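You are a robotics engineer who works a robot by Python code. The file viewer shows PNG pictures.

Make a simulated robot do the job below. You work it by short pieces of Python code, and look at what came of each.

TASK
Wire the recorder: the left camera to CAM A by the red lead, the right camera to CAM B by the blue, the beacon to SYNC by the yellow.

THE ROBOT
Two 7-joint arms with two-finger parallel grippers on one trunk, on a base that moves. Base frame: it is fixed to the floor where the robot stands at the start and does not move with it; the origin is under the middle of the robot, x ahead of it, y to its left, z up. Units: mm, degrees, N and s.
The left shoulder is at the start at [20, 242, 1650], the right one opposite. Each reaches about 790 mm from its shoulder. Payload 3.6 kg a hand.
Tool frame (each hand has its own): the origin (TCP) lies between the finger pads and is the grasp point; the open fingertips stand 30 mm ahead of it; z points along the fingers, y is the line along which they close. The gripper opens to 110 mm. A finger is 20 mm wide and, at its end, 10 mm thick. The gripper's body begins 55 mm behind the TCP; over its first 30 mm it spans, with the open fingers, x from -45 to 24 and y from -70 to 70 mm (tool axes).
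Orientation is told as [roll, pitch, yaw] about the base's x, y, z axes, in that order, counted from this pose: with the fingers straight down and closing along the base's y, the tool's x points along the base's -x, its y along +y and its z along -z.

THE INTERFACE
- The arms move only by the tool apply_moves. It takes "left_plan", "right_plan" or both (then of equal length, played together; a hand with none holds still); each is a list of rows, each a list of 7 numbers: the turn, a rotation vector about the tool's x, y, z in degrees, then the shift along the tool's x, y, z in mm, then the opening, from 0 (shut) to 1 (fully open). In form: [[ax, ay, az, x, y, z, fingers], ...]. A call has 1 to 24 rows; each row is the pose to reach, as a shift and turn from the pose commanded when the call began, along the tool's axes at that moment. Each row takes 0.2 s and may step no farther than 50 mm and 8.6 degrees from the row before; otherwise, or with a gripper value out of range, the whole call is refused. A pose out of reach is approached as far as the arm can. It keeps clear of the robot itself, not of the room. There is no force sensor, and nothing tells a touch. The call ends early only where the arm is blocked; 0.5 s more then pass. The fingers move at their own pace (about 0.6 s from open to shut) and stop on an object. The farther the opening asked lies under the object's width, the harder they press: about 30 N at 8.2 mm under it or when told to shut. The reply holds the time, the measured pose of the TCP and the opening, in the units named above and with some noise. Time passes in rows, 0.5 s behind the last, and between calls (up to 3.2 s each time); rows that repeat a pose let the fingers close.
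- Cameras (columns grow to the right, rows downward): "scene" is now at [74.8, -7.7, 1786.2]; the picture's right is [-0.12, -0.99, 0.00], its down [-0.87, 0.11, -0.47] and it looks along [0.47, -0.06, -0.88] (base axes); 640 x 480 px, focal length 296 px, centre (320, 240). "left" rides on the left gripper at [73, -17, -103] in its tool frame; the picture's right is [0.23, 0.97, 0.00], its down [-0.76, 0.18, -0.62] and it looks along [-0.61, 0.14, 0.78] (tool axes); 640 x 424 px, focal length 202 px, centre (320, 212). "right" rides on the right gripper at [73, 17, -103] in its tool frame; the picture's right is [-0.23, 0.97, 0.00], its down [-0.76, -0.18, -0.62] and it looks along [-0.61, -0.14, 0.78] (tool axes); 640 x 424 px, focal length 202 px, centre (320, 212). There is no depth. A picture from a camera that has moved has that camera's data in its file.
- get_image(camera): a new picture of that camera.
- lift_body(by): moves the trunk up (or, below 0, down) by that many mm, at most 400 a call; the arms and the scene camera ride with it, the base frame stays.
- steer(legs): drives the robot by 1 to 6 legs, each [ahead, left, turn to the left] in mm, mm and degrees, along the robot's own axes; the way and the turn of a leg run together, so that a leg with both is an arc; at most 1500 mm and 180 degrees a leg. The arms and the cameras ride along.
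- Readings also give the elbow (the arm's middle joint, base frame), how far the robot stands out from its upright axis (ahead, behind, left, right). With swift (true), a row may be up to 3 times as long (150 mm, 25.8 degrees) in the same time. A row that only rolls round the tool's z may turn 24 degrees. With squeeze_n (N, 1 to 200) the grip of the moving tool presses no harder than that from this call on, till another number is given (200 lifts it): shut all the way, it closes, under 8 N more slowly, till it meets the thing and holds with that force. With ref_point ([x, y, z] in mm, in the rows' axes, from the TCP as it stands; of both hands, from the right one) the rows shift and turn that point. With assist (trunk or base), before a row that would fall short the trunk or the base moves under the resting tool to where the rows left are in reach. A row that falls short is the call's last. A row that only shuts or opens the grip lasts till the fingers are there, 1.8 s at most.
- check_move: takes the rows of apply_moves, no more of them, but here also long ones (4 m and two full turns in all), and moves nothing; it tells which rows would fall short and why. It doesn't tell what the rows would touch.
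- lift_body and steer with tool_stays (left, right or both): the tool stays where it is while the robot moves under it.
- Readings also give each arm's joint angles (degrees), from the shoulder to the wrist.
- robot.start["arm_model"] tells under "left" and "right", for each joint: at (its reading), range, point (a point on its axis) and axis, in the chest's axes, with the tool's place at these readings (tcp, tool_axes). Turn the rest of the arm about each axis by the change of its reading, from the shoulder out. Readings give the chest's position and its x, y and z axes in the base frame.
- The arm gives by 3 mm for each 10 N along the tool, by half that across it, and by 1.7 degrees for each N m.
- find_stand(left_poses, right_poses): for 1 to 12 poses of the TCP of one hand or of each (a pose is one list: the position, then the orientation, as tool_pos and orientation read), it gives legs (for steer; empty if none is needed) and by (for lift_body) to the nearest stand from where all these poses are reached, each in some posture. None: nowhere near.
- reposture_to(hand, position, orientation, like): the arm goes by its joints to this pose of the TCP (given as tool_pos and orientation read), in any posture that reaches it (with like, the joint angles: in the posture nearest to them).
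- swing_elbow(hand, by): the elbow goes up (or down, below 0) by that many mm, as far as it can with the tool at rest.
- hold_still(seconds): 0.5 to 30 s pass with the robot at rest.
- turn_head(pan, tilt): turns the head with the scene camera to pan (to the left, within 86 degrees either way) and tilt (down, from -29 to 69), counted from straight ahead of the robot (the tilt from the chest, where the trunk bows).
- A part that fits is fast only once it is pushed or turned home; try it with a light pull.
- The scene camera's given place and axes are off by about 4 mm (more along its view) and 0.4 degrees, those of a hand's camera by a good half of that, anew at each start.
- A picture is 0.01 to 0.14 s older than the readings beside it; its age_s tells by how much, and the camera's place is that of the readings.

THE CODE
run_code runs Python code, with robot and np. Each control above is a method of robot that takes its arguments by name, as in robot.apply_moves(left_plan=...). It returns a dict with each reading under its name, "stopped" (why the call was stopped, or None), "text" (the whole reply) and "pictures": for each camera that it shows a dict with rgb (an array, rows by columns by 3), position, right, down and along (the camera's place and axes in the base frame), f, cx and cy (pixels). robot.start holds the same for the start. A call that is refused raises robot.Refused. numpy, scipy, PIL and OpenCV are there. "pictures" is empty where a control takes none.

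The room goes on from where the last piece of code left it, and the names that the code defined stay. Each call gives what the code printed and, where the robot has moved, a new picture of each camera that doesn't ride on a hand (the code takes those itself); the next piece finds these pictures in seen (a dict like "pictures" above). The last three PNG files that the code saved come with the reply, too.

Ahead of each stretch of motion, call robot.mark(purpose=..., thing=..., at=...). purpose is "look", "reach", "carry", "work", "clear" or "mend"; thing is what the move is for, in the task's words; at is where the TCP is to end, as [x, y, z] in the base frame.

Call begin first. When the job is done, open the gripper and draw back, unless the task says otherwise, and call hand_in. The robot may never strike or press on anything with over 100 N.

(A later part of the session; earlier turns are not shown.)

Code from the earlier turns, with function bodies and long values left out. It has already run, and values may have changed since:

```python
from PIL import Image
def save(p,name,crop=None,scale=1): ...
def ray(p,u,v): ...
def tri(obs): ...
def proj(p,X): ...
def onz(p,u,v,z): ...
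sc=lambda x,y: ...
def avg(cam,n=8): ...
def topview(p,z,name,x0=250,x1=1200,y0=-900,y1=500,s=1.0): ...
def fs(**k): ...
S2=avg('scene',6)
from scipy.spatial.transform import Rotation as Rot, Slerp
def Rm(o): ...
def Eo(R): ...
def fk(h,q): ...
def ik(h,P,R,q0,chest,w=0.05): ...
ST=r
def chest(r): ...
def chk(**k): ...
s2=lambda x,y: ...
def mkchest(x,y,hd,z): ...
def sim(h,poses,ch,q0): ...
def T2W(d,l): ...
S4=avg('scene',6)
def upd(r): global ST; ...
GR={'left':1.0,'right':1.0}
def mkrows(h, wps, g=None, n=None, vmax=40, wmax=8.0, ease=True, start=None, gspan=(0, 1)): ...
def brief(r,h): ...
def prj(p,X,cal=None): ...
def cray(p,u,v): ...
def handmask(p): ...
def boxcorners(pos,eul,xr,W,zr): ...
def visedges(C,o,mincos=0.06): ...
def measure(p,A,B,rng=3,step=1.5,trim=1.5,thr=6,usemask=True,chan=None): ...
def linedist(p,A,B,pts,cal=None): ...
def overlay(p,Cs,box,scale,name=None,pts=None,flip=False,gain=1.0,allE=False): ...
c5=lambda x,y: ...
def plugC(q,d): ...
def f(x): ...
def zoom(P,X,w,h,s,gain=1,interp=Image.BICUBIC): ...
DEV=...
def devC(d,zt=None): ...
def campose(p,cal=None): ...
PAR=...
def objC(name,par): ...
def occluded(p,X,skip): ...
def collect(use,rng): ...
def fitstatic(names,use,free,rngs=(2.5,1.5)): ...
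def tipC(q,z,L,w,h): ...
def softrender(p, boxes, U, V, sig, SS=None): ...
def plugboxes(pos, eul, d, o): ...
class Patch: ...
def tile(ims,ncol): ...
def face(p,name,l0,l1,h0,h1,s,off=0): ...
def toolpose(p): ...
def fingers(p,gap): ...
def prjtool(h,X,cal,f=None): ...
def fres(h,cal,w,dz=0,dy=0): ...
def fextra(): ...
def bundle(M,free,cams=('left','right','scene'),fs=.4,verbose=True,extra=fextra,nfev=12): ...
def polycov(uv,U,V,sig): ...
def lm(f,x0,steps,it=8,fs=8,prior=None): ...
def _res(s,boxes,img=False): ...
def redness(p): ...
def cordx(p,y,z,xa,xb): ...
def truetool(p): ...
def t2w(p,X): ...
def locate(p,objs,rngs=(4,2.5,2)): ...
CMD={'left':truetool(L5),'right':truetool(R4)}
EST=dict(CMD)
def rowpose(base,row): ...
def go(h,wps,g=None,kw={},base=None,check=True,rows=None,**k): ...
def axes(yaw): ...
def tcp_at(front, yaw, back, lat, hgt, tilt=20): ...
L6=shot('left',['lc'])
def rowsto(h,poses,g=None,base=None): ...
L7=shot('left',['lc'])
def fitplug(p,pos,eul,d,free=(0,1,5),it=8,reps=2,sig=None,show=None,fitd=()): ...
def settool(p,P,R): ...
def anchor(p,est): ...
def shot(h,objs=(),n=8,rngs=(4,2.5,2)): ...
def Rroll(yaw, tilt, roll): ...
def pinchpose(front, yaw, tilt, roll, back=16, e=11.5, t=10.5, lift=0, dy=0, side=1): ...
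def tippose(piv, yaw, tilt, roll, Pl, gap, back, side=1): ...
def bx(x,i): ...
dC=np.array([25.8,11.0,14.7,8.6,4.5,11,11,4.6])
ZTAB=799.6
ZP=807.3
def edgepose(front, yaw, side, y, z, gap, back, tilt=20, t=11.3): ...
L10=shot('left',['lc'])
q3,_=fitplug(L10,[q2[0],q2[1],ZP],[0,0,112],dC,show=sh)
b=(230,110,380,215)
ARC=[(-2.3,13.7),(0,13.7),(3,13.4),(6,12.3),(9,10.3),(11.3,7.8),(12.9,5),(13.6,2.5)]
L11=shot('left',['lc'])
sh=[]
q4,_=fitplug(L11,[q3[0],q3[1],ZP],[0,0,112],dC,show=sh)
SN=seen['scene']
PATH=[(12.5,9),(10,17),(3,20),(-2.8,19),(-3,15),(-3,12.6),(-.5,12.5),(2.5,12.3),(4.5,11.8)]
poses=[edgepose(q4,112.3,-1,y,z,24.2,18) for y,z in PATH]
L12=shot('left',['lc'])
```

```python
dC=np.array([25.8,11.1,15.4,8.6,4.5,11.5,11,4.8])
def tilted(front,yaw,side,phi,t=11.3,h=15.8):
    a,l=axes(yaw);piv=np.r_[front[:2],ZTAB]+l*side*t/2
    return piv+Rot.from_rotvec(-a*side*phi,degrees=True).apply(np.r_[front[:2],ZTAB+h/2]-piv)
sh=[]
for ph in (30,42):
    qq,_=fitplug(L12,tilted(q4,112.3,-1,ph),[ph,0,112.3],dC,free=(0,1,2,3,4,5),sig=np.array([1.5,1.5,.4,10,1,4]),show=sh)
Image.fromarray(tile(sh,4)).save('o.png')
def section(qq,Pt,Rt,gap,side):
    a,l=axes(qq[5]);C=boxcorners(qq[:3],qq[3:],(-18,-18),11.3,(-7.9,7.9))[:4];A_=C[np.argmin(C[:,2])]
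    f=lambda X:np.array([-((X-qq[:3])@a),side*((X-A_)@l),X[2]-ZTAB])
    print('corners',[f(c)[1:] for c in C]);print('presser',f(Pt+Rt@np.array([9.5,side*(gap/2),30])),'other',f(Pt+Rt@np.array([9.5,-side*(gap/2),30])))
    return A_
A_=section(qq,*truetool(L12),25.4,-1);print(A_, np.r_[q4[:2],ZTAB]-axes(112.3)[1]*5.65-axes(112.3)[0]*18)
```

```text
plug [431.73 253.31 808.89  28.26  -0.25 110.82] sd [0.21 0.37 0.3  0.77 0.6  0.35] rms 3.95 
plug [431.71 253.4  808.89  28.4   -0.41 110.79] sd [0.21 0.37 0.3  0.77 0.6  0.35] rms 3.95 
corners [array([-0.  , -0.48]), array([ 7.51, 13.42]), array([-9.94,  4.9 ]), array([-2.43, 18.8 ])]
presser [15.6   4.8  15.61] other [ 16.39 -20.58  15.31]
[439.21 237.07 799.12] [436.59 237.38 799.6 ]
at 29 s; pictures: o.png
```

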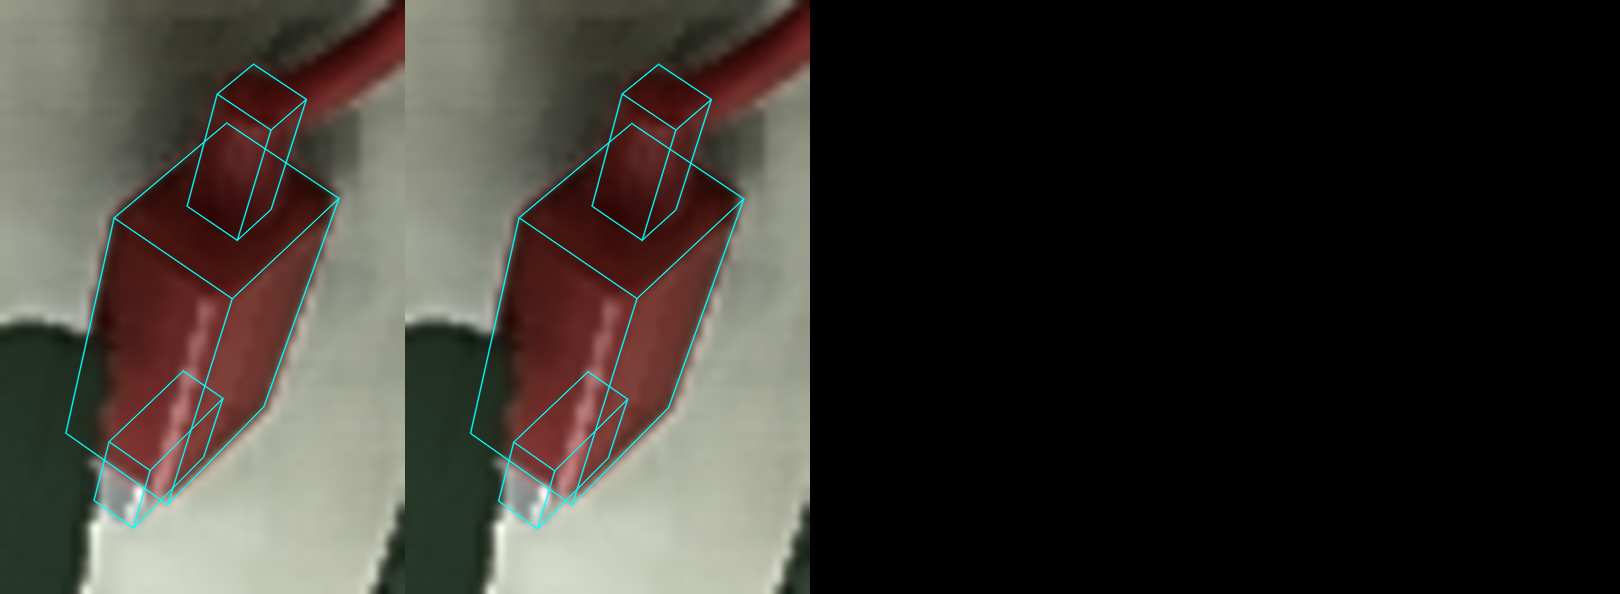

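```python
def edgepose(piv,yaw,side,y,z,gap,lean=0,tilt=20,back=0):
    # piv: point on the plug's leading bottom edge; presser's lowest inner corner at (y outward, z up); hand leans to the trailing side
    a,l=axes(yaw);R=Rroll(yaw,tilt,-side*lean)
    X=np.r_[piv[:2],ZTAB]-a*back+l*side*y+[0,0,z]
    return X-R@np.array([9.5,side*(gap/2+.3),30]),Eo(R)
yw=112;a,l=axes(yw)
Xc=EST['left'][0]+EST['left'][1]@np.array([9.5,-12.4,30]);PV=A_+a*((Xc-A_)@a)
print('commanded presser',-(Xc-PV)@l,Xc[2]-ZTAB)
poses=[edgepose(PV,yw,-1,y,z,24.2,ln) for y,z,ln in [(5,12.2,3),(7.3,12,8),(9.5,11.6,13),(11.5,11.2,16)]]
robot.mark(purpose='work',thing='red lead: roll the plug flat between the fingers',at=[float(v) for v in poses[-1][0]])
r=go('left',None,rows=rowsto('left',poses))
L13=shot('left',['lc'])
overlay(L13,[],b,8,'o.png',gain=1.3);
```

```text
commanded presser 2.192193781851017 11.799999999999955
t 30.6 left [427.2, 235.3, 836.4] [-17.2, -18.8, 117.6] gap 24.4 q [0.6, 14.4, -7.0, 113.9, 30.6, -117.5, 141.9] elb [126.6, 114.6, 951.8] chest [211.9, -191.8, 1259.1] stopped None
Lp8 tool [431.3  233.29 837.22] [-17.   -18.9  117.65] | est [430.8  233.63 837.6 ] [-16.97 -19.19 117.73] | given [429.66 236.96 837.34] [-17.29 -18.91 117.51] | pts 166
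at 31 s; pictures: scene, o.png
```

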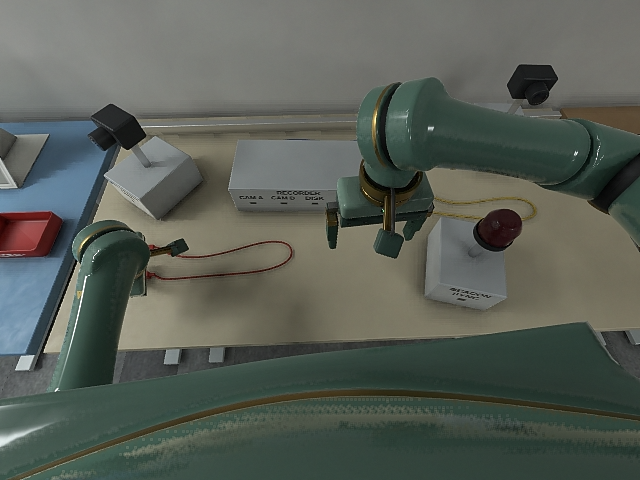

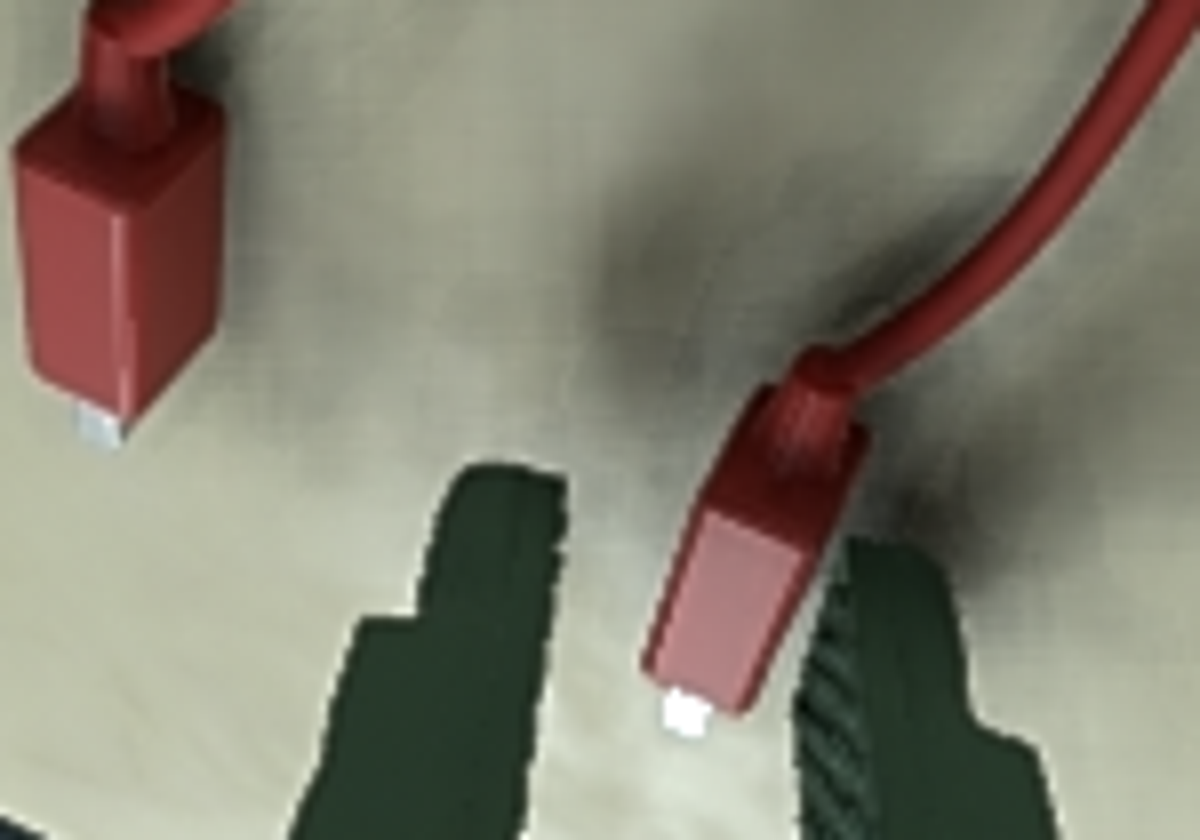

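```python
def W2T(X): return np.array([.970*X[0]+.243*X[1],-.243*X[0]+.970*X[1]])
def onzc(p,u,v,z): o,d=cray(p,u,v);return o+d*(z-o[2])/d[2]
for u,v in ((345,728),(433,724),(50,741)): print('foot',W2T(onzc(S4,u/2,v/2,20)))
for u,v in ((862,556),(918,534),(1028,488),(1075,468)): print('foot',W2T(onzc(S2,u/2,v/2,20)))
print('edge',W2T(onzc(S4,45,353,799.5)),W2T(onzc(S4,500,335,799.5)))
q5,_=fitplug(L13,[q4[0],q4[1],ZP],[0,0,112],dC);qf,_=fitplug(L13,[489,272,ZP],[0,0,106.5],dC)
def Rpl(yaw,roll,pitch=0): return Rot.from_euler('xyz',[roll,pitch,yaw],degrees=True).as_matrix()
# grips in the plug frame (origin: centre of the body's front face; z = the long side of the section)
def grip1(t1=7,ov=6.,c=-5.3):
    R=Rm([0,-t1,0]);return np.array([-ov,0,c])-R@np.array([9.5,0,30]),R
def grip2(side=1,t2=22,af=11.,b=-5.):
    R=Rm([0,-t2,0]);P=np.array([-af,0,b])-R@np.array([-9.5,0,30]);Q=Rpl(0,-90*side);return Q@P,Q@R
def hand(pos,R,g,back=0): P=np.array(pos)+R@g[0];Rh=R@g[1];return P-Rh[:,2]*back,Eo(Rh)
def sock(name,lat):
    q=PAR[name];a,l=axes(q[2]);return np.r_[q[:2],PAR['zt'][0]+32.5]+l*lat,q[2]
def mkch(d,l,hd,z=1258.5,fw=32,bow=5.2):
    xy=T2W(d,l);Rz=Rpl(hd,0);return np.r_[xy,z]+Rz@[fw,0,0],Rz@Rpl(0,0,bow)
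def sim(h,poses,ch,q0,names=None):
    q=np.array(q0,float);pv=None
    for k,(P,e) in enumerate(poses):
        P=np.array(P);e=np.array(e)
        for s in ([1] if pv is None else np.linspace(0,1,6)[1:]):
            Q=P if pv is None else pv[0]+(P-pv[0])*s;E=e if pv is None else pv[1]+(e-pv[1])*s
            q,er,el=ik(h,Q,Rm(E),q,ch)
        print('  ',h,names[k] if names else k,np.round(P),np.round(e),'q',np.round(q),'err %.1f'%er,'elb',np.round(el));pv=(P,e)
sA,yA=sock('rec',105);sL,yL=sock('lc',0)
for d,l,hd in ((140,0,14),(140,30,14)):
    ch=mkch(d,l,hd);print(d,l,hd,T2W(d,l))
    H=np.r_[T2W(560,l),900];RH=Rpl(12,45)
    sim('right',[hand(q5[:3],Rpl(112,0),grip1()),hand(H,RH,grip1()),hand(qf[:3],Rpl(106.5,0),grip1())],ch,[40,20,-40,90,60,-110,0])
    sim('left',[hand(H,RH,grip2()),hand(sA,Rpl(yA,90),grip2()),hand(sL,Rpl(yL,90),grip2())],ch,[20,30,-20,90,60,-110,60])
```

```text
foot [386.52 387.92]
foot [391.22 200.83]
foot [ 371.79 1005.81]
foot [ 418.91 -864.69]
foot [  418.98 -1058.17]
foot [  427.16 -1467.34]
foot [  431.88 -1653.79]
edge [328.17 276.25] [ 346.1  -589.59]
plug [428.05 251.56 807.3    0.     0.   110.85] sd [0.09 0.11 0.23] rms 3.64 
plug [489.39 271.01 807.3    0.     0.   106.07] sd [0.07 0.09 0.22] rms 4.02 
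140 0 14 [135.8   34.02]
   right 0 [428. 251. 833.] [ -0.  -7. 112.] q [  33.  -15.  -61.   73.   59. -115.    3.] err 0.0 elb [ 364.  -50. 1003.]
   right 1 [547. 118. 918.] [45. -5.  7.] q [  14.   -4.  -13.  106.   75. -112.   64.] err 0.0 elb [ 309. -140.  954.]
   right 2 [489. 271. 833.] [  0.  -7. 106.] q [  42.  -19.  -56.   56.   58. -105.   -3.] err 0.0 elb [ 392.  -21. 1037.]
   left 0 [510. 143. 914.] [-47. -15.  28.] q [  6.   8. -26. 117.  59. -85.  63.] err 0.0 elb [149. 321. 947.]
   left 1 [613.  58. 856.] [  0. -22.  13.] q [  34.  -18.  -46.   68.   25. -103.   80.] err 0.0 elb [ 307.  207. 1011.]
   left 2 [557. 345. 856.] [  0. -22. -21.] q [ 25.  28. -30.  98.  64. -95.  25.] err 0.0 elb [ 211.  439. 1000.]
140 30 14 [128.51  63.12]
   right 0 [428. 251. 833.] [ -0.  -7. 112.] q [  31.  -10.  -60.   80.   62. -118.    5.] err 0.0 elb [361. -48. 991.]
   right 1 [539. 147. 918.] [45. -5.  7.] q [  14.   -2.  -16.  106.   75. -110.   65.] err 0.0 elb [ 308. -124.  954.]
   right 2 [489. 271. 833.] [  0.  -7. 106.] q [  40.  -13.  -57.   65.   61. -109.   -0.] err 0.0 elb [ 391.  -21. 1022.]
   left 0 [503. 172. 914.] [-47. -15.  28.] q [  6.   8. -26. 117.  59. -85.  63.] err 0.0 elb [142. 350. 947.]
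   left 1 [613.  58. 856.] [  0. -22.  13.] q [ 39. -20. -53.  60.  29. -99.  85.] err 0.1 elb [ 321.  228. 1031.]
   left 2 [557. 345. 856.] [  0. -22. -21.] q [ 30.  29. -40.  98.  64. -92.  31.] err 0.0 elb [ 222.  475. 1011.]
at 31 s; pictures: none, as the robot has not moved
```

```python
def go2(L=None,R=None,gl=None,gr=None,n=None,kw={},check=True,run=True,**k):
    P={h:(w,g) for h,w,g in(('left',L,gl),('right',R,gr)) if w is not None}
    if n is None: n=max(len(mkrows(h,w,g,start=EST[h],**k)) for h,(w,g) in P.items())
    return play({h:mkrows(h,w,g,start=EST[h],n=n,**k) for h,(w,g) in P.items()},kw,check,run)
def play(rows,kw={},check=True,run=True):
    args={h+'_plan':v for h,v in rows.items()}
    if check or not run:
        t=robot.check_move(**args)['text']
        if not run: print(len(list(rows.values())[0]),t);return
        if 'every row is in reach' not in t: raise RuntimeError(t)
    r=robot.apply_moves(**args,**kw);upd(r)
    for h,v in rows.items():
        GR[h]=v[-1][6];brief(r,h);CMD[h]=rowpose(CMD[h],v[-1]);EST[h]=rowpose(EST[h],v[-1])
    return r
def basepose(r): x,y,h=r['robot x, y, heading'];return np.array([x,y,0.]),Rpl(h,0)
def steer_to(x,y,hd):
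    b0=basepose(ST);h0=ST['robot x, y, heading'][2];dh=hd-h0
    v=Rpl(h0+dh/2,0).T@(np.array([x,y,0])-b0[0])/np.sinc(dh/360)
    r=robot.steer(legs=[[float(v[0]),float(v[1]),float(dh)]]);upd(r);b1=basepose(r);Q=b1[1]@b0[1].T
    for D in (CMD,EST):
        for h in D: D[h]=(b1[0]+Q@(D[h][0]-b0[0]),Q@D[h][1])
    print(r['robot x, y, heading'],r['stopped'],[l for l in r['text'].split('\n') if ':' not in l or 'bump' in l])
    for h in('left','right'): print(h,r[h+'_tool_pos'],EST[h][0],r[h+'_orientation'],Eo(EST[h][1]))
    return r
def before(pose,x,y,hd):
    b0=basepose(ST);Q=b0[1]@Rpl(hd,0).T
    return b0[0]+Q@(np.array(pose[0])-[x,y,0]),Eo(Q@Rm(pose[1]))
EST['left']=truetool(L13)
B1=(123.7,41.3,14)
hov=hand(q5[:3],Rpl(110.8,0),grip1(),back=75)
Lr=(np.array([410,440,960.]),[-30,-15,30])
Wl=[(EST['left'][0]+[-2,0,30],Eo(EST['left'][1])+[0,0,-3]),before(Lr,*B1)];Wr=[before(hov,*B1)];print(Wl,Wr)
go2(Wl,Wr,24/110,24/110,run=False)
```

```text
[(array([429.3 , 233.29, 867.22]), array([-17.  , -18.9 , 114.65])), (array([424.71, 224.87, 960.  ]), array([-30. , -15. ,  36.1]))] [(array([466.93,  31.05, 907.38]), array([  0. ,  -7. , 116.9]))]
14 every row is in reach
at 31 s; pictures: scene
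```

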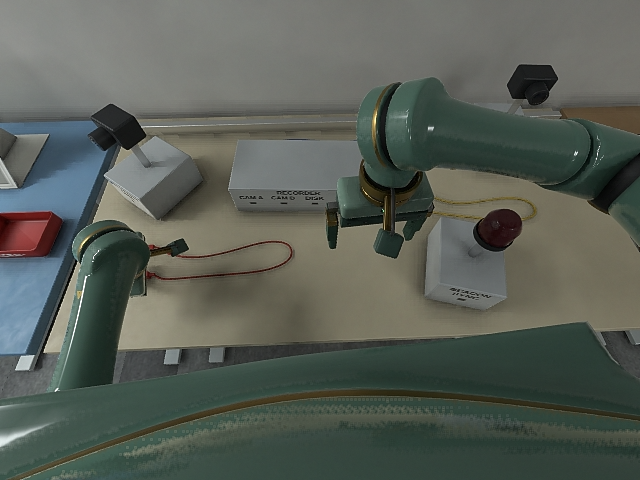

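```python
def segd(p,a,b): t=np.clip((p-a)@(b-a)/((b-a)@(b-a)),0,1);return np.linalg.norm(p-a-t*(b-a))
OBS={'dome':(np.array([590,-395,1008.]),36),'lcam':(np.array([652,310,990.]),55),'rcam':(np.array([975,-480,990.]),55)}
def armclear(h,rows,base=None,verbose=True):
    q=np.array(ST[h+'_joint angles']);ch=chest(ST);best={}
    for row in rows:
        P,R=rowpose(EST[h] if base is None else base,row);q,e,el=ik(h,P,R,q,ch);pts=[ch[1]@x+ch[0] for x in fk(h,q)[2]]
        for k,(c,rad) in OBS.items():
            d=min(segd(c,pts[1],pts[3]),segd(c,pts[3],pts[5]),segd(c,pts[5],P-R[:,2]*80))-rad-55
            best[k]=min(best.get(k,1e9),round(d))
    if verbose: print(h,'clear',best,'end q',np.round(q),'elb',np.round(el))
Wr=[(Wr[0][0]+[0,-20,100],Wr[0][1])]
armclear('right',mkrows('right',Wr,start=EST['right']))
robot.mark(purpose='reach',thing='red lead, first plug',at=[float(v) for v in hov[0]])
r=go2(Wl,Wr,24/110,24/110)
print(r['right_elbow'])
```

```text
right clear {'dome': -1, 'lcam': 260, 'rcam': 294} end q [  50.  -10.  -59.   98.  115. -161.   55.] elb [ 497. -261. 1053.]
t 33.8 left [421.0, 228.7, 959.8] [-30.1, -15.1, 36.3] gap 24.4 q [-4.9, 39.1, 13.6, 124.9, 97.3, -105.0, 62.1] elb [62.1, 227.6, 1016.8] chest [211.4, -191.8, 1257.7] stopped None
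t 33.8 right [464.1, 8.6, 1005.9] [0.1, -7.0, 117.1] gap 24.3 q [59.2, -5.1, -67.6, 98.5, 109.7, -140.4, 45.7] elb [535.4, -272.5, 1085.0] chest [211.4, -191.8, 1257.7] stopped None
[535.4, -272.5, 1085.0]
at 34 s; pictures: scene
```

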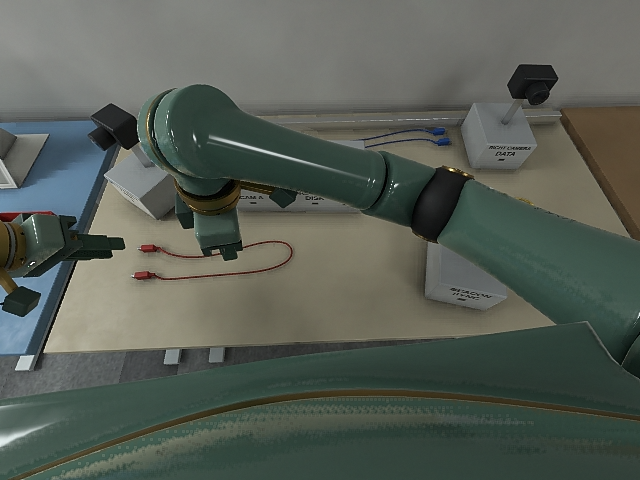

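```python
S5=shot('scene')
r=steer_to(*B1)
S6=shot('scene',n=4)
R5=shot('right',['lc'],rngs=(7,4,2.5,2))
L14=shot('left',['lc'],rngs=(7,4,2.5,2))
save(R5,'r.png',None,2);save(L14,'l.png',None,2)
Image.fromarray(overlay(S6,[objC(d,PAR) for d in DEV],(0,0,640,480),2)).save('s.png')
```

```text
[123.8, 29.7, 14.6] None []
left [407.3, 433.6, 959.9] [405.91 431.38 960.  ] [-30.1, -15.3, 30.5] [-30.  -15.   30.6]
right [429.2, 212.4, 1007.0] [ 427.44  214.5  1007.38] [0.2, -7.2, 111.0] [ -0.   -7.  111.4]
Rp11 tool [ 430.53  212.94 1005.67] [ -0.03  -7.06 111.05] | est [ 427.44  214.5  1007.38] [ -0.   -7.  111.4] | given [ 428.95  212.24 1006.77] [  0.1   -7.16 110.99] | pts 311
Lp12 tool [406.97 434.44 960.32] [-29.82 -15.28  30.62] | est [405.91 431.38 960.  ] [-30.  -15.   30.6] | given [408.27 434.34 960.83] [-29.92 -15.21  30.58] | pts 159
at 36 s; pictures: scene, r.png, l.png, s.png
```

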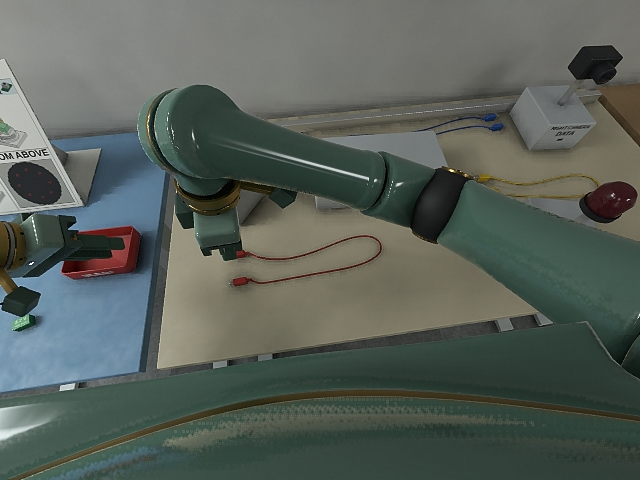

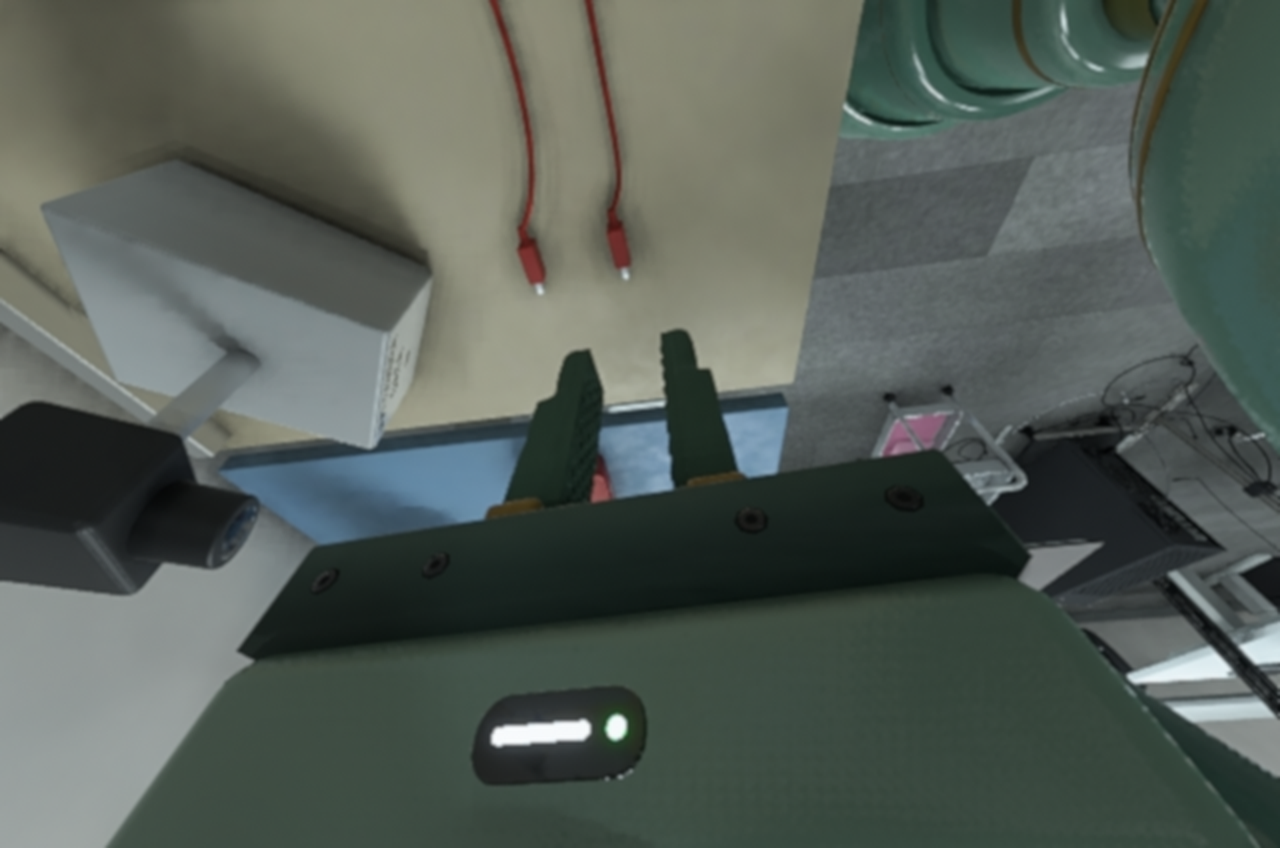

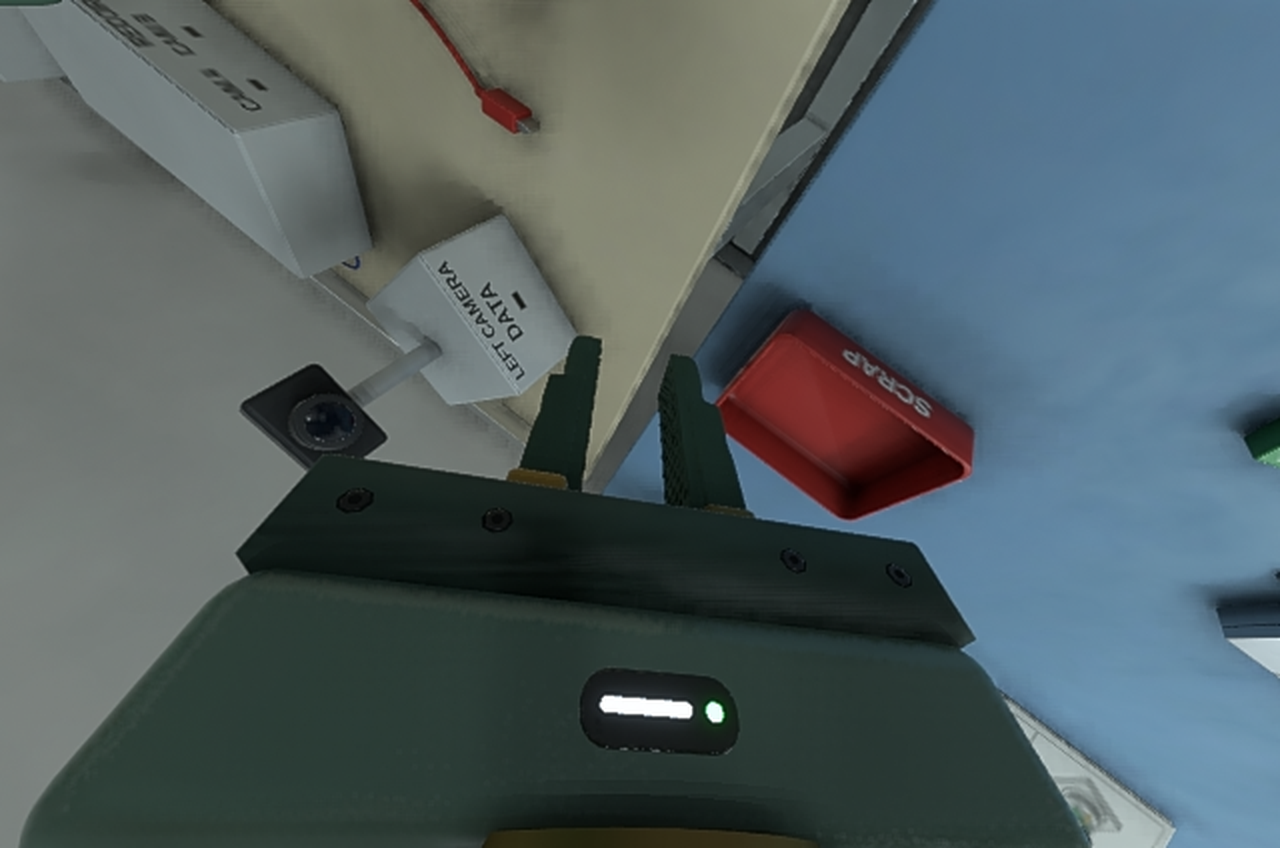

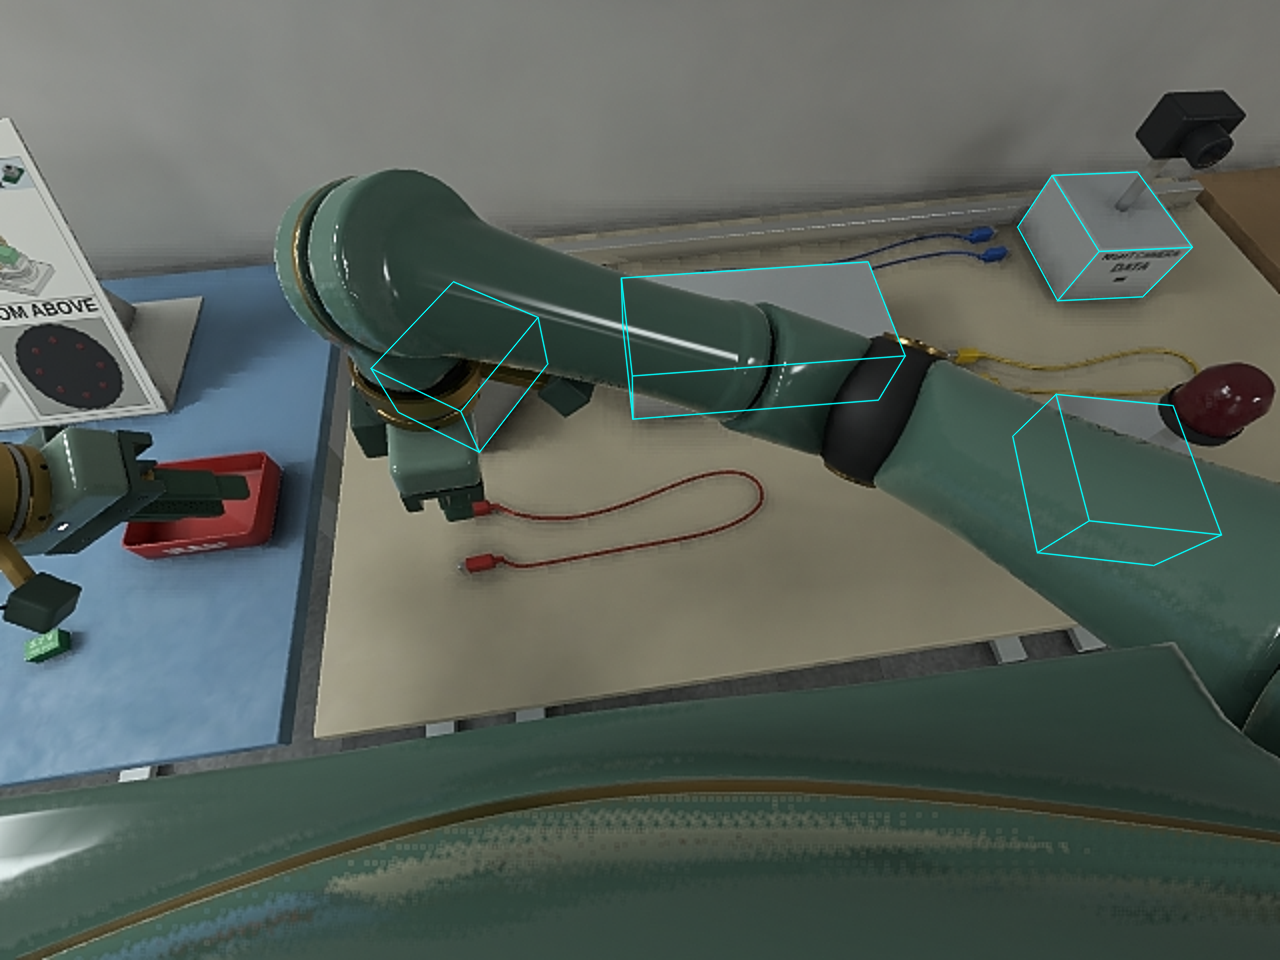

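```python
locate(L14,['lc','rec'],(3,2));EST['left']=truetool(L14);EST['right']=truetool(R5)
q5b,_=fitplug(R5,q5[:3],q5[3:],dC)
W=[hand(q5b[:3],Rpl(111,0),grip1(),back=22)]
robot.mark(purpose='reach',thing='red lead, first plug',at=[float(v) for v in hand(q5b[:3],Rpl(111,0),grip1())[0]])
r=go2(None,W,gr=24/110)
R6=shot('right',['lc']);L15=shot('left',['lc','rec'])
sh=[];q6,_=fitplug(R6,q5[:3],q5[3:],dC,show=sh);fitplug(R6,qf[:3],qf[3:],dC,show=sh)
b=(250,110,400,215)
overlay(R6,plugboxes(q6[:3],q6[3:],dC,campose(R6)[0])+fingers(R6,24.3),b,8,'o.png',gain=1.3);
```

```text
plug [428.02 252.47 807.3    0.     0.   109.67] sd [0.21 0.24 0.71] rms 2.17 
t 37.5 right [427.0, 250.3, 854.4] [0.2, -7.0, 111.0] gap 24.3 q [44.4, -10.7, -71.4, 75.0, 73.0, -111.0, 12.5] elb [401.4, -60.4, 1027.2] chest [156.4, 39.5, 1257.8] stopped None
Rp13 tool [429.23 249.9  853.06] [  0.27  -6.98 111.27] | est [429.06 249.76 854.77] [ -0.  -7. 111.] | given [427.13 249.4  852.1 ] [  0.25  -7.   111.04] | pts 211
Lp14 tool [407.12 435.23 960.09] [-29.87 -15.25  30.53] | est [406.9  435.1  959.89] [-29.96 -15.25  30.55] | given [408.07 434.48 960.73] [-29.92 -15.21  30.6 ] | pts 299
plug [428.47 252.22 807.3    0.     0.   109.93] sd [0.08 0.09 0.26] rms 2.69 
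plug [489.45 272.13 807.3    0.     0.   106.47] sd [0.09 0.09 0.29] rms 3.57
at 38 s; pictures: scene, o.png
```

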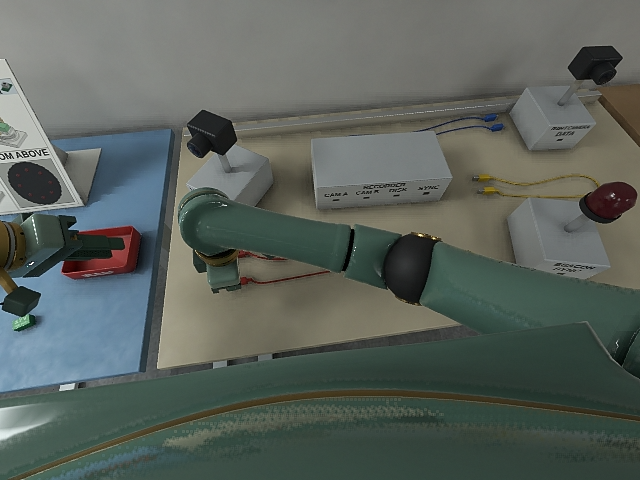

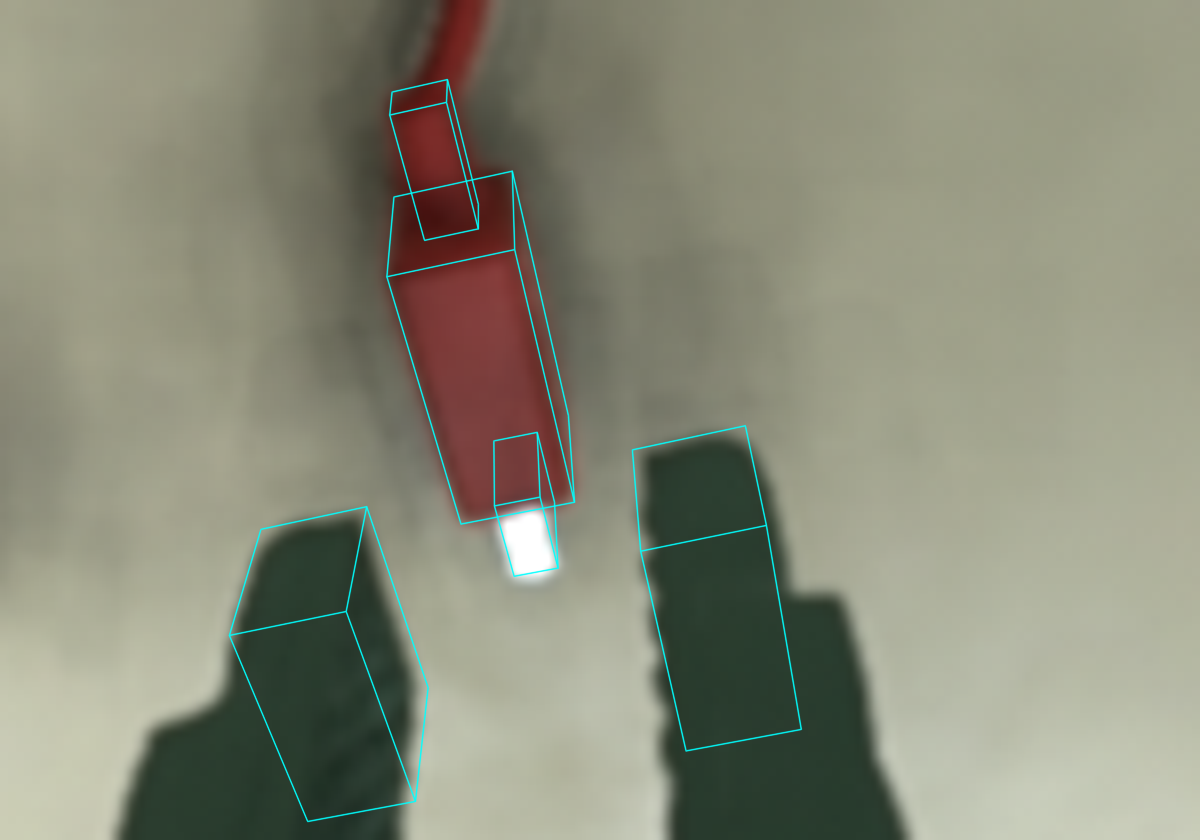

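```python
def handboxes(h,gap):
    s=-1 if h=='left' else 1;g=gap/2
    return [((-10,g,14),(10,g+10,30)),((-10,-g-10,14),(10,-g,30)),((-11,g,-55),(11,g+17,14)),((-11,-g-17,-55),(11,-g,14)),
            ((-45,-62,-85),(24,62,-55)),((-50,-62,-130),(35,62,-85)),((-45,-45,-240),(45,45,-130)),((55,s*17-24,-138),(102,s*17+24,-88))]
def boxpts(lo,hi,st):
    ax=[np.linspace(lo[i],hi[i],max(2,int(np.ceil((hi[i]-lo[i])/st))+1)) for i in range(3)]
    P=np.stack(np.meshgrid(*ax,indexing='ij'),-1).reshape(-1,3)
    return P[((P==np.array(lo))|(P==np.array(hi))).any(1)]
def handpts(h,gap): return np.vstack([boxpts(lo,hi,3 if k<4 else 10) for k,(lo,hi) in enumerate(handboxes(h,gap))])
def sdf(P,lo,hi):
    c=(np.array(lo)+hi)/2;e=(np.array(hi)-lo)/2;q=abs(P-c)-e
    return np.linalg.norm(np.maximum(q,0),axis=1)+np.minimum(q.max(1),0)
DEVB={k:[((0,-w/2,-4),(147,w/2,82))] for k,w in (('rec',300),('lc',119),('rc',119),('be',119))}
for k in('lc','rc'): DEVB[k]+=[((64,-9,82),(84,9,160)),((50,-38,150),(100,38,210)),((20,-19,160),(50,19,200))]
DEVB['be']+=[((64,-9,82),(84,9,160)),((41,-33,150),(107,33,238))]
def envd(P):
    out={'table':P[:,2].min()-ZTAB}
    for k,B in DEVB.items():
        q=PAR[k];Q=(P-np.r_[q[:2],PAR['zt'][0]])@Rpl(q[2],0);out[k]=min(sdf(Q,lo,hi).min() for lo,hi in B)
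    out['wall']=(975-(.9675*P[:,0]+.253*P[:,1])).min()
    return out
def armpts(h,q,ch):
    pts=[ch[1]@x+ch[0] for x in fk(h,q)[2]]
    return np.vstack([np.linspace(pts[1],pts[3],12),np.linspace(pts[3],pts[4],4),np.linspace(pts[4],pts[5],8)])
def clearance(rows):
    n=len(list(rows.values())[0]);best={};q={h:np.array(ST[h+'_joint angles']) for h in EST};ch=chest(ST)
    for i in range(n):
        pose={};pts={};gap={}
        for h in EST:
            pose[h]=rowpose(EST[h],rows[h][i]) if h in rows else EST[h];gap[h]=max(ST[h+'_finger_gap'] if (h not in rows or rows[h][i][6]<.07) else rows[h][i][6]*110,11)
            pts[h]=handpts(h,gap[h])@pose[h][1].T+pose[h][0]
            if h in rows:
                for k,v in envd(pts[h]).items(): best[h[0]+':'+k]=min(best.get(h[0]+':'+k,1e9),v)
                q[h],e,el=ik(h,*pose[h],q[h],ch)
                v=min(envd(armpts(h,q[h],ch)).items(),key=lambda kv:kv[1] if kv[0]!='table' else 1e9);best[h[0]+':arm']=min(best.get(h[0]+':arm',1e9),v[1]-48)
        Q=(pts['left']-pose['right'][0])@pose['right'][1]
        best['hands']=min(best.get('hands',1e9),min(sdf(Q,lo,hi).min() for lo,hi in handboxes('right',gap['right'])))
    print('clear',{k:round(float(v),1) for k,v in best.items() if v<60},{h:np.round(q[h]) for h in rows});return best
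def play(rows,kw={},check=True,run=True,minc=1.0):
    args={h+'_plan':v for h,v in rows.items()}
    c=clearance(rows) if check else {'x':99}
    if check or not run:
        t=robot.check_move(**args)['text']
        if not run: print(len(list(rows.values())[0]),t);return
        if 'every row is in reach' not in t: raise RuntimeError(t)
        if min(c.values())<minc: raise RuntimeError('clearance')
    r=robot.apply_moves(**args,**kw);upd(r)
    for h,v in rows.items():
        GR[h]=v[-1][6];brief(r,h);CMD[h]=rowpose(CMD[h],v[-1]);EST[h]=rowpose(EST[h],v[-1])
    return r
def hold(h,n): return [[0.,0,0,0,0,0,GR[h]] for i in range(n)]
def rebase(h,rows,start):
    # rows made from 'start' re-expressed from EST[h]
    out=[]
    for r_ in rows:
        P,R=rowpose(start,r_);out+=rowsto(h,[(P,Eo(R))],g=r_[6])
    return out
def seg(h,start,wps,g0,g=None,**k):
    old=GR[h];GR[h]=g0;rows=mkrows(h,wps,g,start=(start[0],Rm(start[1])),**k);GR[h]=old
    return rebase(h,rows,(start[0],Rm(start[1])))
EST['right']=truetool(R6);EST['left']=truetool(L15)
G1=grip1(ov=6.5);Pg=hand(q6[:3],Rpl(110,0),G1)
H=np.array([545,135,895.]);RH=Rpl(12,45)
rr=mkrows('right',[Pg],start=EST['right'],n=2,ease=False)+rowsto('right',[Pg],g=0)
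rr+=seg('right',Pg,[(Pg[0]+[3,-5,25],Pg[1]+[2,0,-4]),hand(H,RH,G1)],0,0)
n=len(rr);G2=grip2(af=12);pre=hand(H,RH,G2,back=28)
ll=hold('left',n-11)+mkrows('left',[pre],g=25/110,start=EST['left'],n=11)
play({'left':ll,'right':rr},run=False)
```

```text
clear {'r:table': 2.3, 'r:rec': 51.3, 'hands': 7.6} {'left': array([  5.,   5., -20., 120.,  63., -93.,  62.]), 'right': array([ 24.,  16., -32., 103.,  79., -88.,  69.])}
19 every row is in reach
at 38 s; pictures: scene
```

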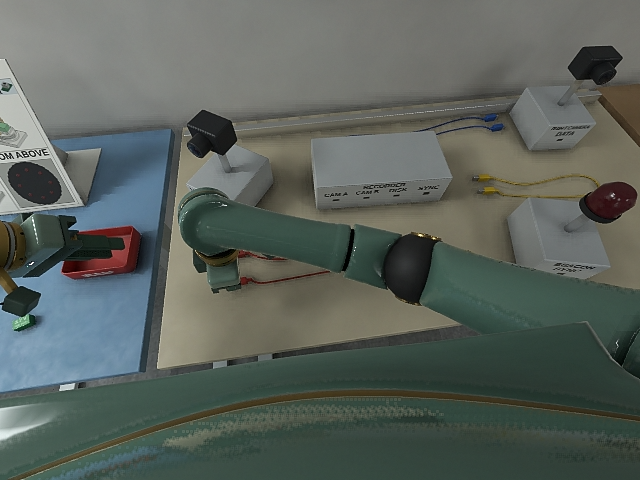

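```python
def gripseq(h,P,g=0,n=2):
    return mkrows(h,[P],start=EST[h],n=n,ease=False)+rowsto(h,[P])+rowsto(h,[P],g=g)
robot.mark(purpose='reach',thing='red lead, first plug',at=[float(v) for v in Pg[0]])
r=play({'right':gripseq('right',Pg)})
R7=shot('right',['lc'])
sh=[];q7,_=fitplug(R7,q6[:3],q6[3:],dC,show=sh)
assert 8<ST['right_finger_gap']<13
Pt,Rt=truetool(R7);G1m=(Rpl(q7[5],0).T@(Pt-q7[:3]),Rpl(q7[5],0).T@Rt);print(G1m[0],Eo(G1m[1]),G1[0])
EST['right']=(Pt,Rt)
rr=mkrows('right',[(Pg[0]+[3,-5,25],Pg[1]+[2,0,-4]),hand(H,RH,G1m)],0,start=EST['right'])
n=len(rr);ll=hold('left',n-11)+mkrows('left',[pre],g=25/110,start=EST['left'],n=11)
robot.mark(purpose='carry',thing='red lead: hand the plug over to turn it flat',at=[float(v) for v in hand(H,RH,G1m)[0]])
r=play({'left':ll,'right':rr})
L16=shot('left',['rec']);R8=shot('right',['rec','lc'])
save(L16,'l.png',None,2);save(R8,'r.png',None,2)
```

```text
clear {'r:table': 2.3} {'right': array([  44.,  -11.,  -72.,   71.,   70., -106.,   10.])}
t 38.8 right [425.7, 251.0, 834.1] [-0.2, -6.9, 109.5] gap 11.1 q [43.2, -11.1, -72.5, 72.2, 69.3, -106.7, 11.1] elb [398.1, -57.8, 1026.9] chest [156.4, 39.5, 1257.8] stopped None
Rp15 tool [428.62 250.44 834.02] [  0.06  -6.81 109.84] | est [428.72 251.53 832.93] [ -0.  -7. 110.] | given [427.99 249.69 834.02] [ -0.1   -6.81 109.46] | pts 208
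plug [428.36 252.75 807.3    0.     0.   106.65] sd [0.1  0.1  0.27] rms 3.40 
[-2.29  0.41 26.72] [ 0.06 -6.81  3.2 ] [-0.73  0.   25.63]
clear {'r:table': 18.3, 'r:rec': 50.8, 'hands': 7.4} {'left': array([  5.,   5., -20., 120.,  63., -93.,  62.]), 'right': array([ 23.,  16., -32., 104.,  80., -89.,  66.])}
t 43.2 left [495.3, 156.2, 926.5] [-47.3, -15.3, 27.9] gap 24.4 q [4.8, 5.9, -20.7, 120.0, 62.8, -92.3, 62.1] elb [131.0, 306.1, 946.1] chest [156.5, 39.2, 1257.7] stopped None
t 43.2 right [542.9, 117.1, 914.8] [45.9, -7.2, 8.9] gap 11.0 q [21.4, 14.1, -29.9, 104.5, 78.7, -90.1, 65.2] elb [354.9, -223.0, 968.2] chest [156.5, 39.2, 1257.7] stopped None
Lp16 tool [495.76 158.01 926.9 ] [-47.27 -15.28  27.97] | est [496.75 157.43 926.97] [-47.16 -15.36  27.94] | given [497.86 157.61 927.58] [-47.39 -15.33  28.07] | pts 125
Rp17 tool [546.64 117.04 913.43] [45.86 -7.16  9.07] | est [546.63 116.33 914.18] [45.41 -7.07  9.41] | given [544.88 116.72 913.99] [45.91 -7.16  9.05] | pts 118
at 43 s; pictures: scene, l.png, r.png
```

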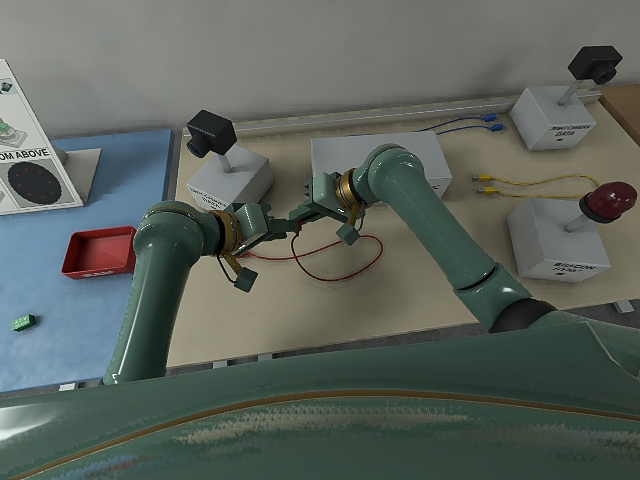

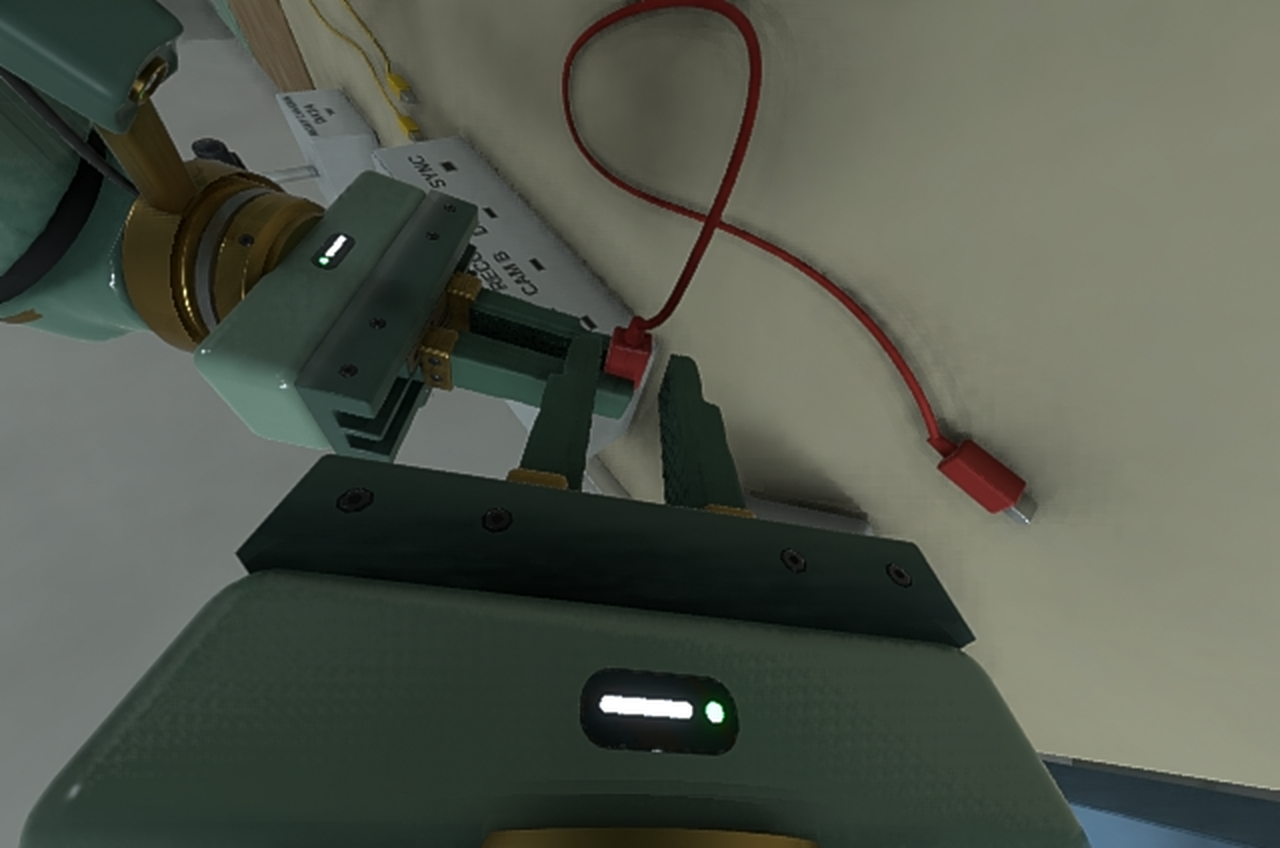

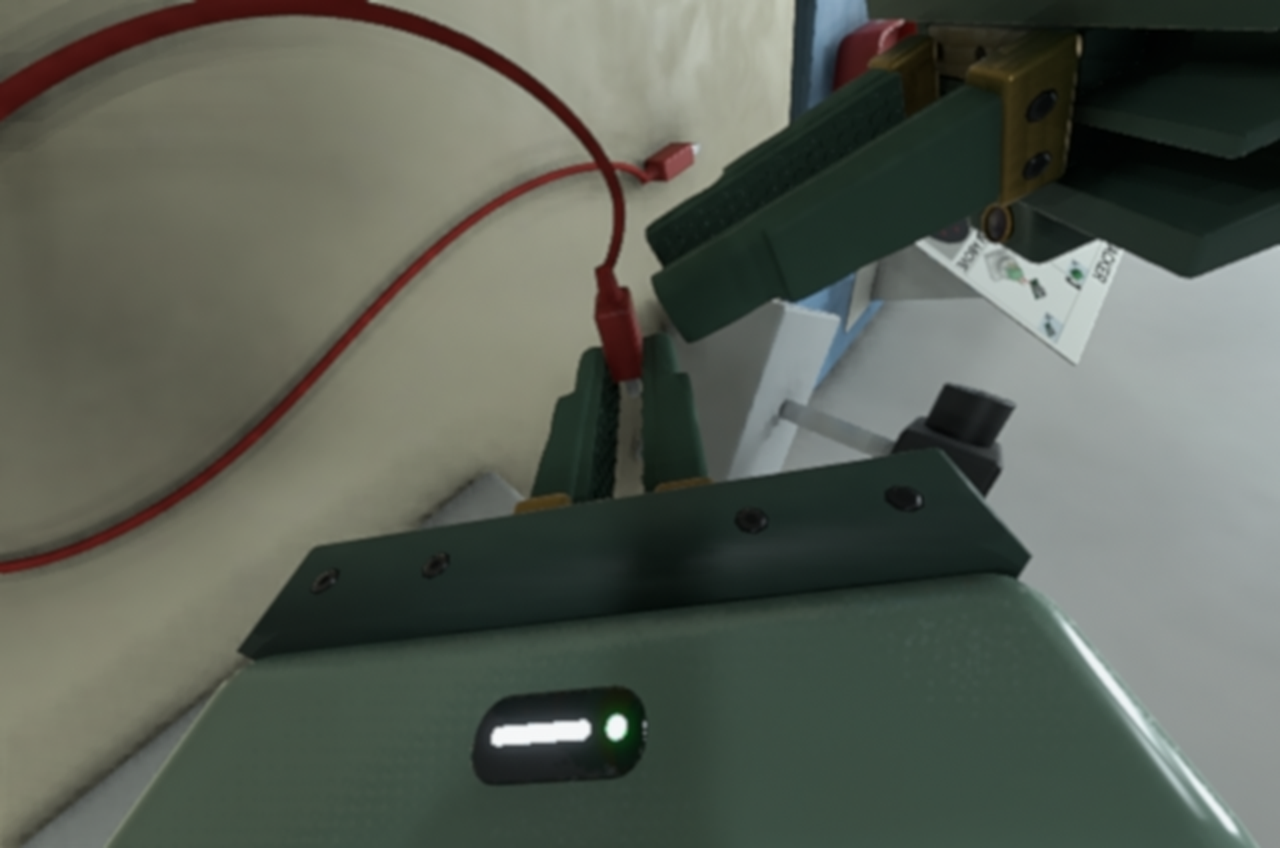

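```python
def fitplug2(ps,pos,eul,d,sig=np.array([2,2,2,4,4,4.]),show=None,it=10,reps=2):
    x=np.r_[pos,eul].astype(float);x00=x.copy()
    B=lambda x,p:plugboxes(x[:3],x[3:],d,campose(p)[0])
    for rep in range(reps):
        PT=[Patch(p,B(x,p),SS=2,margin=4 if rep==0 else 3) for p in ps]
        x,rr,sd=lm(lambda x:np.concatenate([pt.res(B(x,pt.p)) for pt in PT]),x,[.05]*3+[.2]*3,it=it,fs=5,prior=lambda x:(x-x00)/sig)
    print('plug',x,'sd',sd,'rms %.2f'%rr.std())
    if show is not None:
        for pt in PT: show.append(overlay(pt.p,B(x,pt.p),pt.box,9,gain=1.4))
    return x
def plugin(pose,g):
    R=pose[1]@g[1].T;return pose[0]-R@g[0],Rot.from_matrix(R).as_euler('xyz',degrees=True)
p0,e0=plugin(truetool(R8),G1m);print(p0,e0)
sh=[];q8=fitplug2([L16,R8],p0,e0,dC,show=sh)
ims=[]
for P in (L16,R8):
    c=prj(P,q8[:3]).astype(int)
    ims.append(overlay(P,plugboxes(q8[:3],q8[3:],dC,campose(P)[0])+fingers(L16,24.4)+fingers(R8,11),(c[0]-45,c[1]-70,c[0]+55,c[1]+40),8,gain=1.6))
Image.fromarray(np.hstack(ims)).save('o.png');Image.fromarray(tile(sh,2)).save('f.png')
```

```text
[545.11 135.87 894.4 ] [45.45 -0.11 11.71]
plug [544.39 134.67 895.53  44.1   -1.78  11.26] sd [0.12 0.16 0.21 0.65 0.45 0.34] rms 4.37
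at 43 s; pictures: o.png, f.png
```

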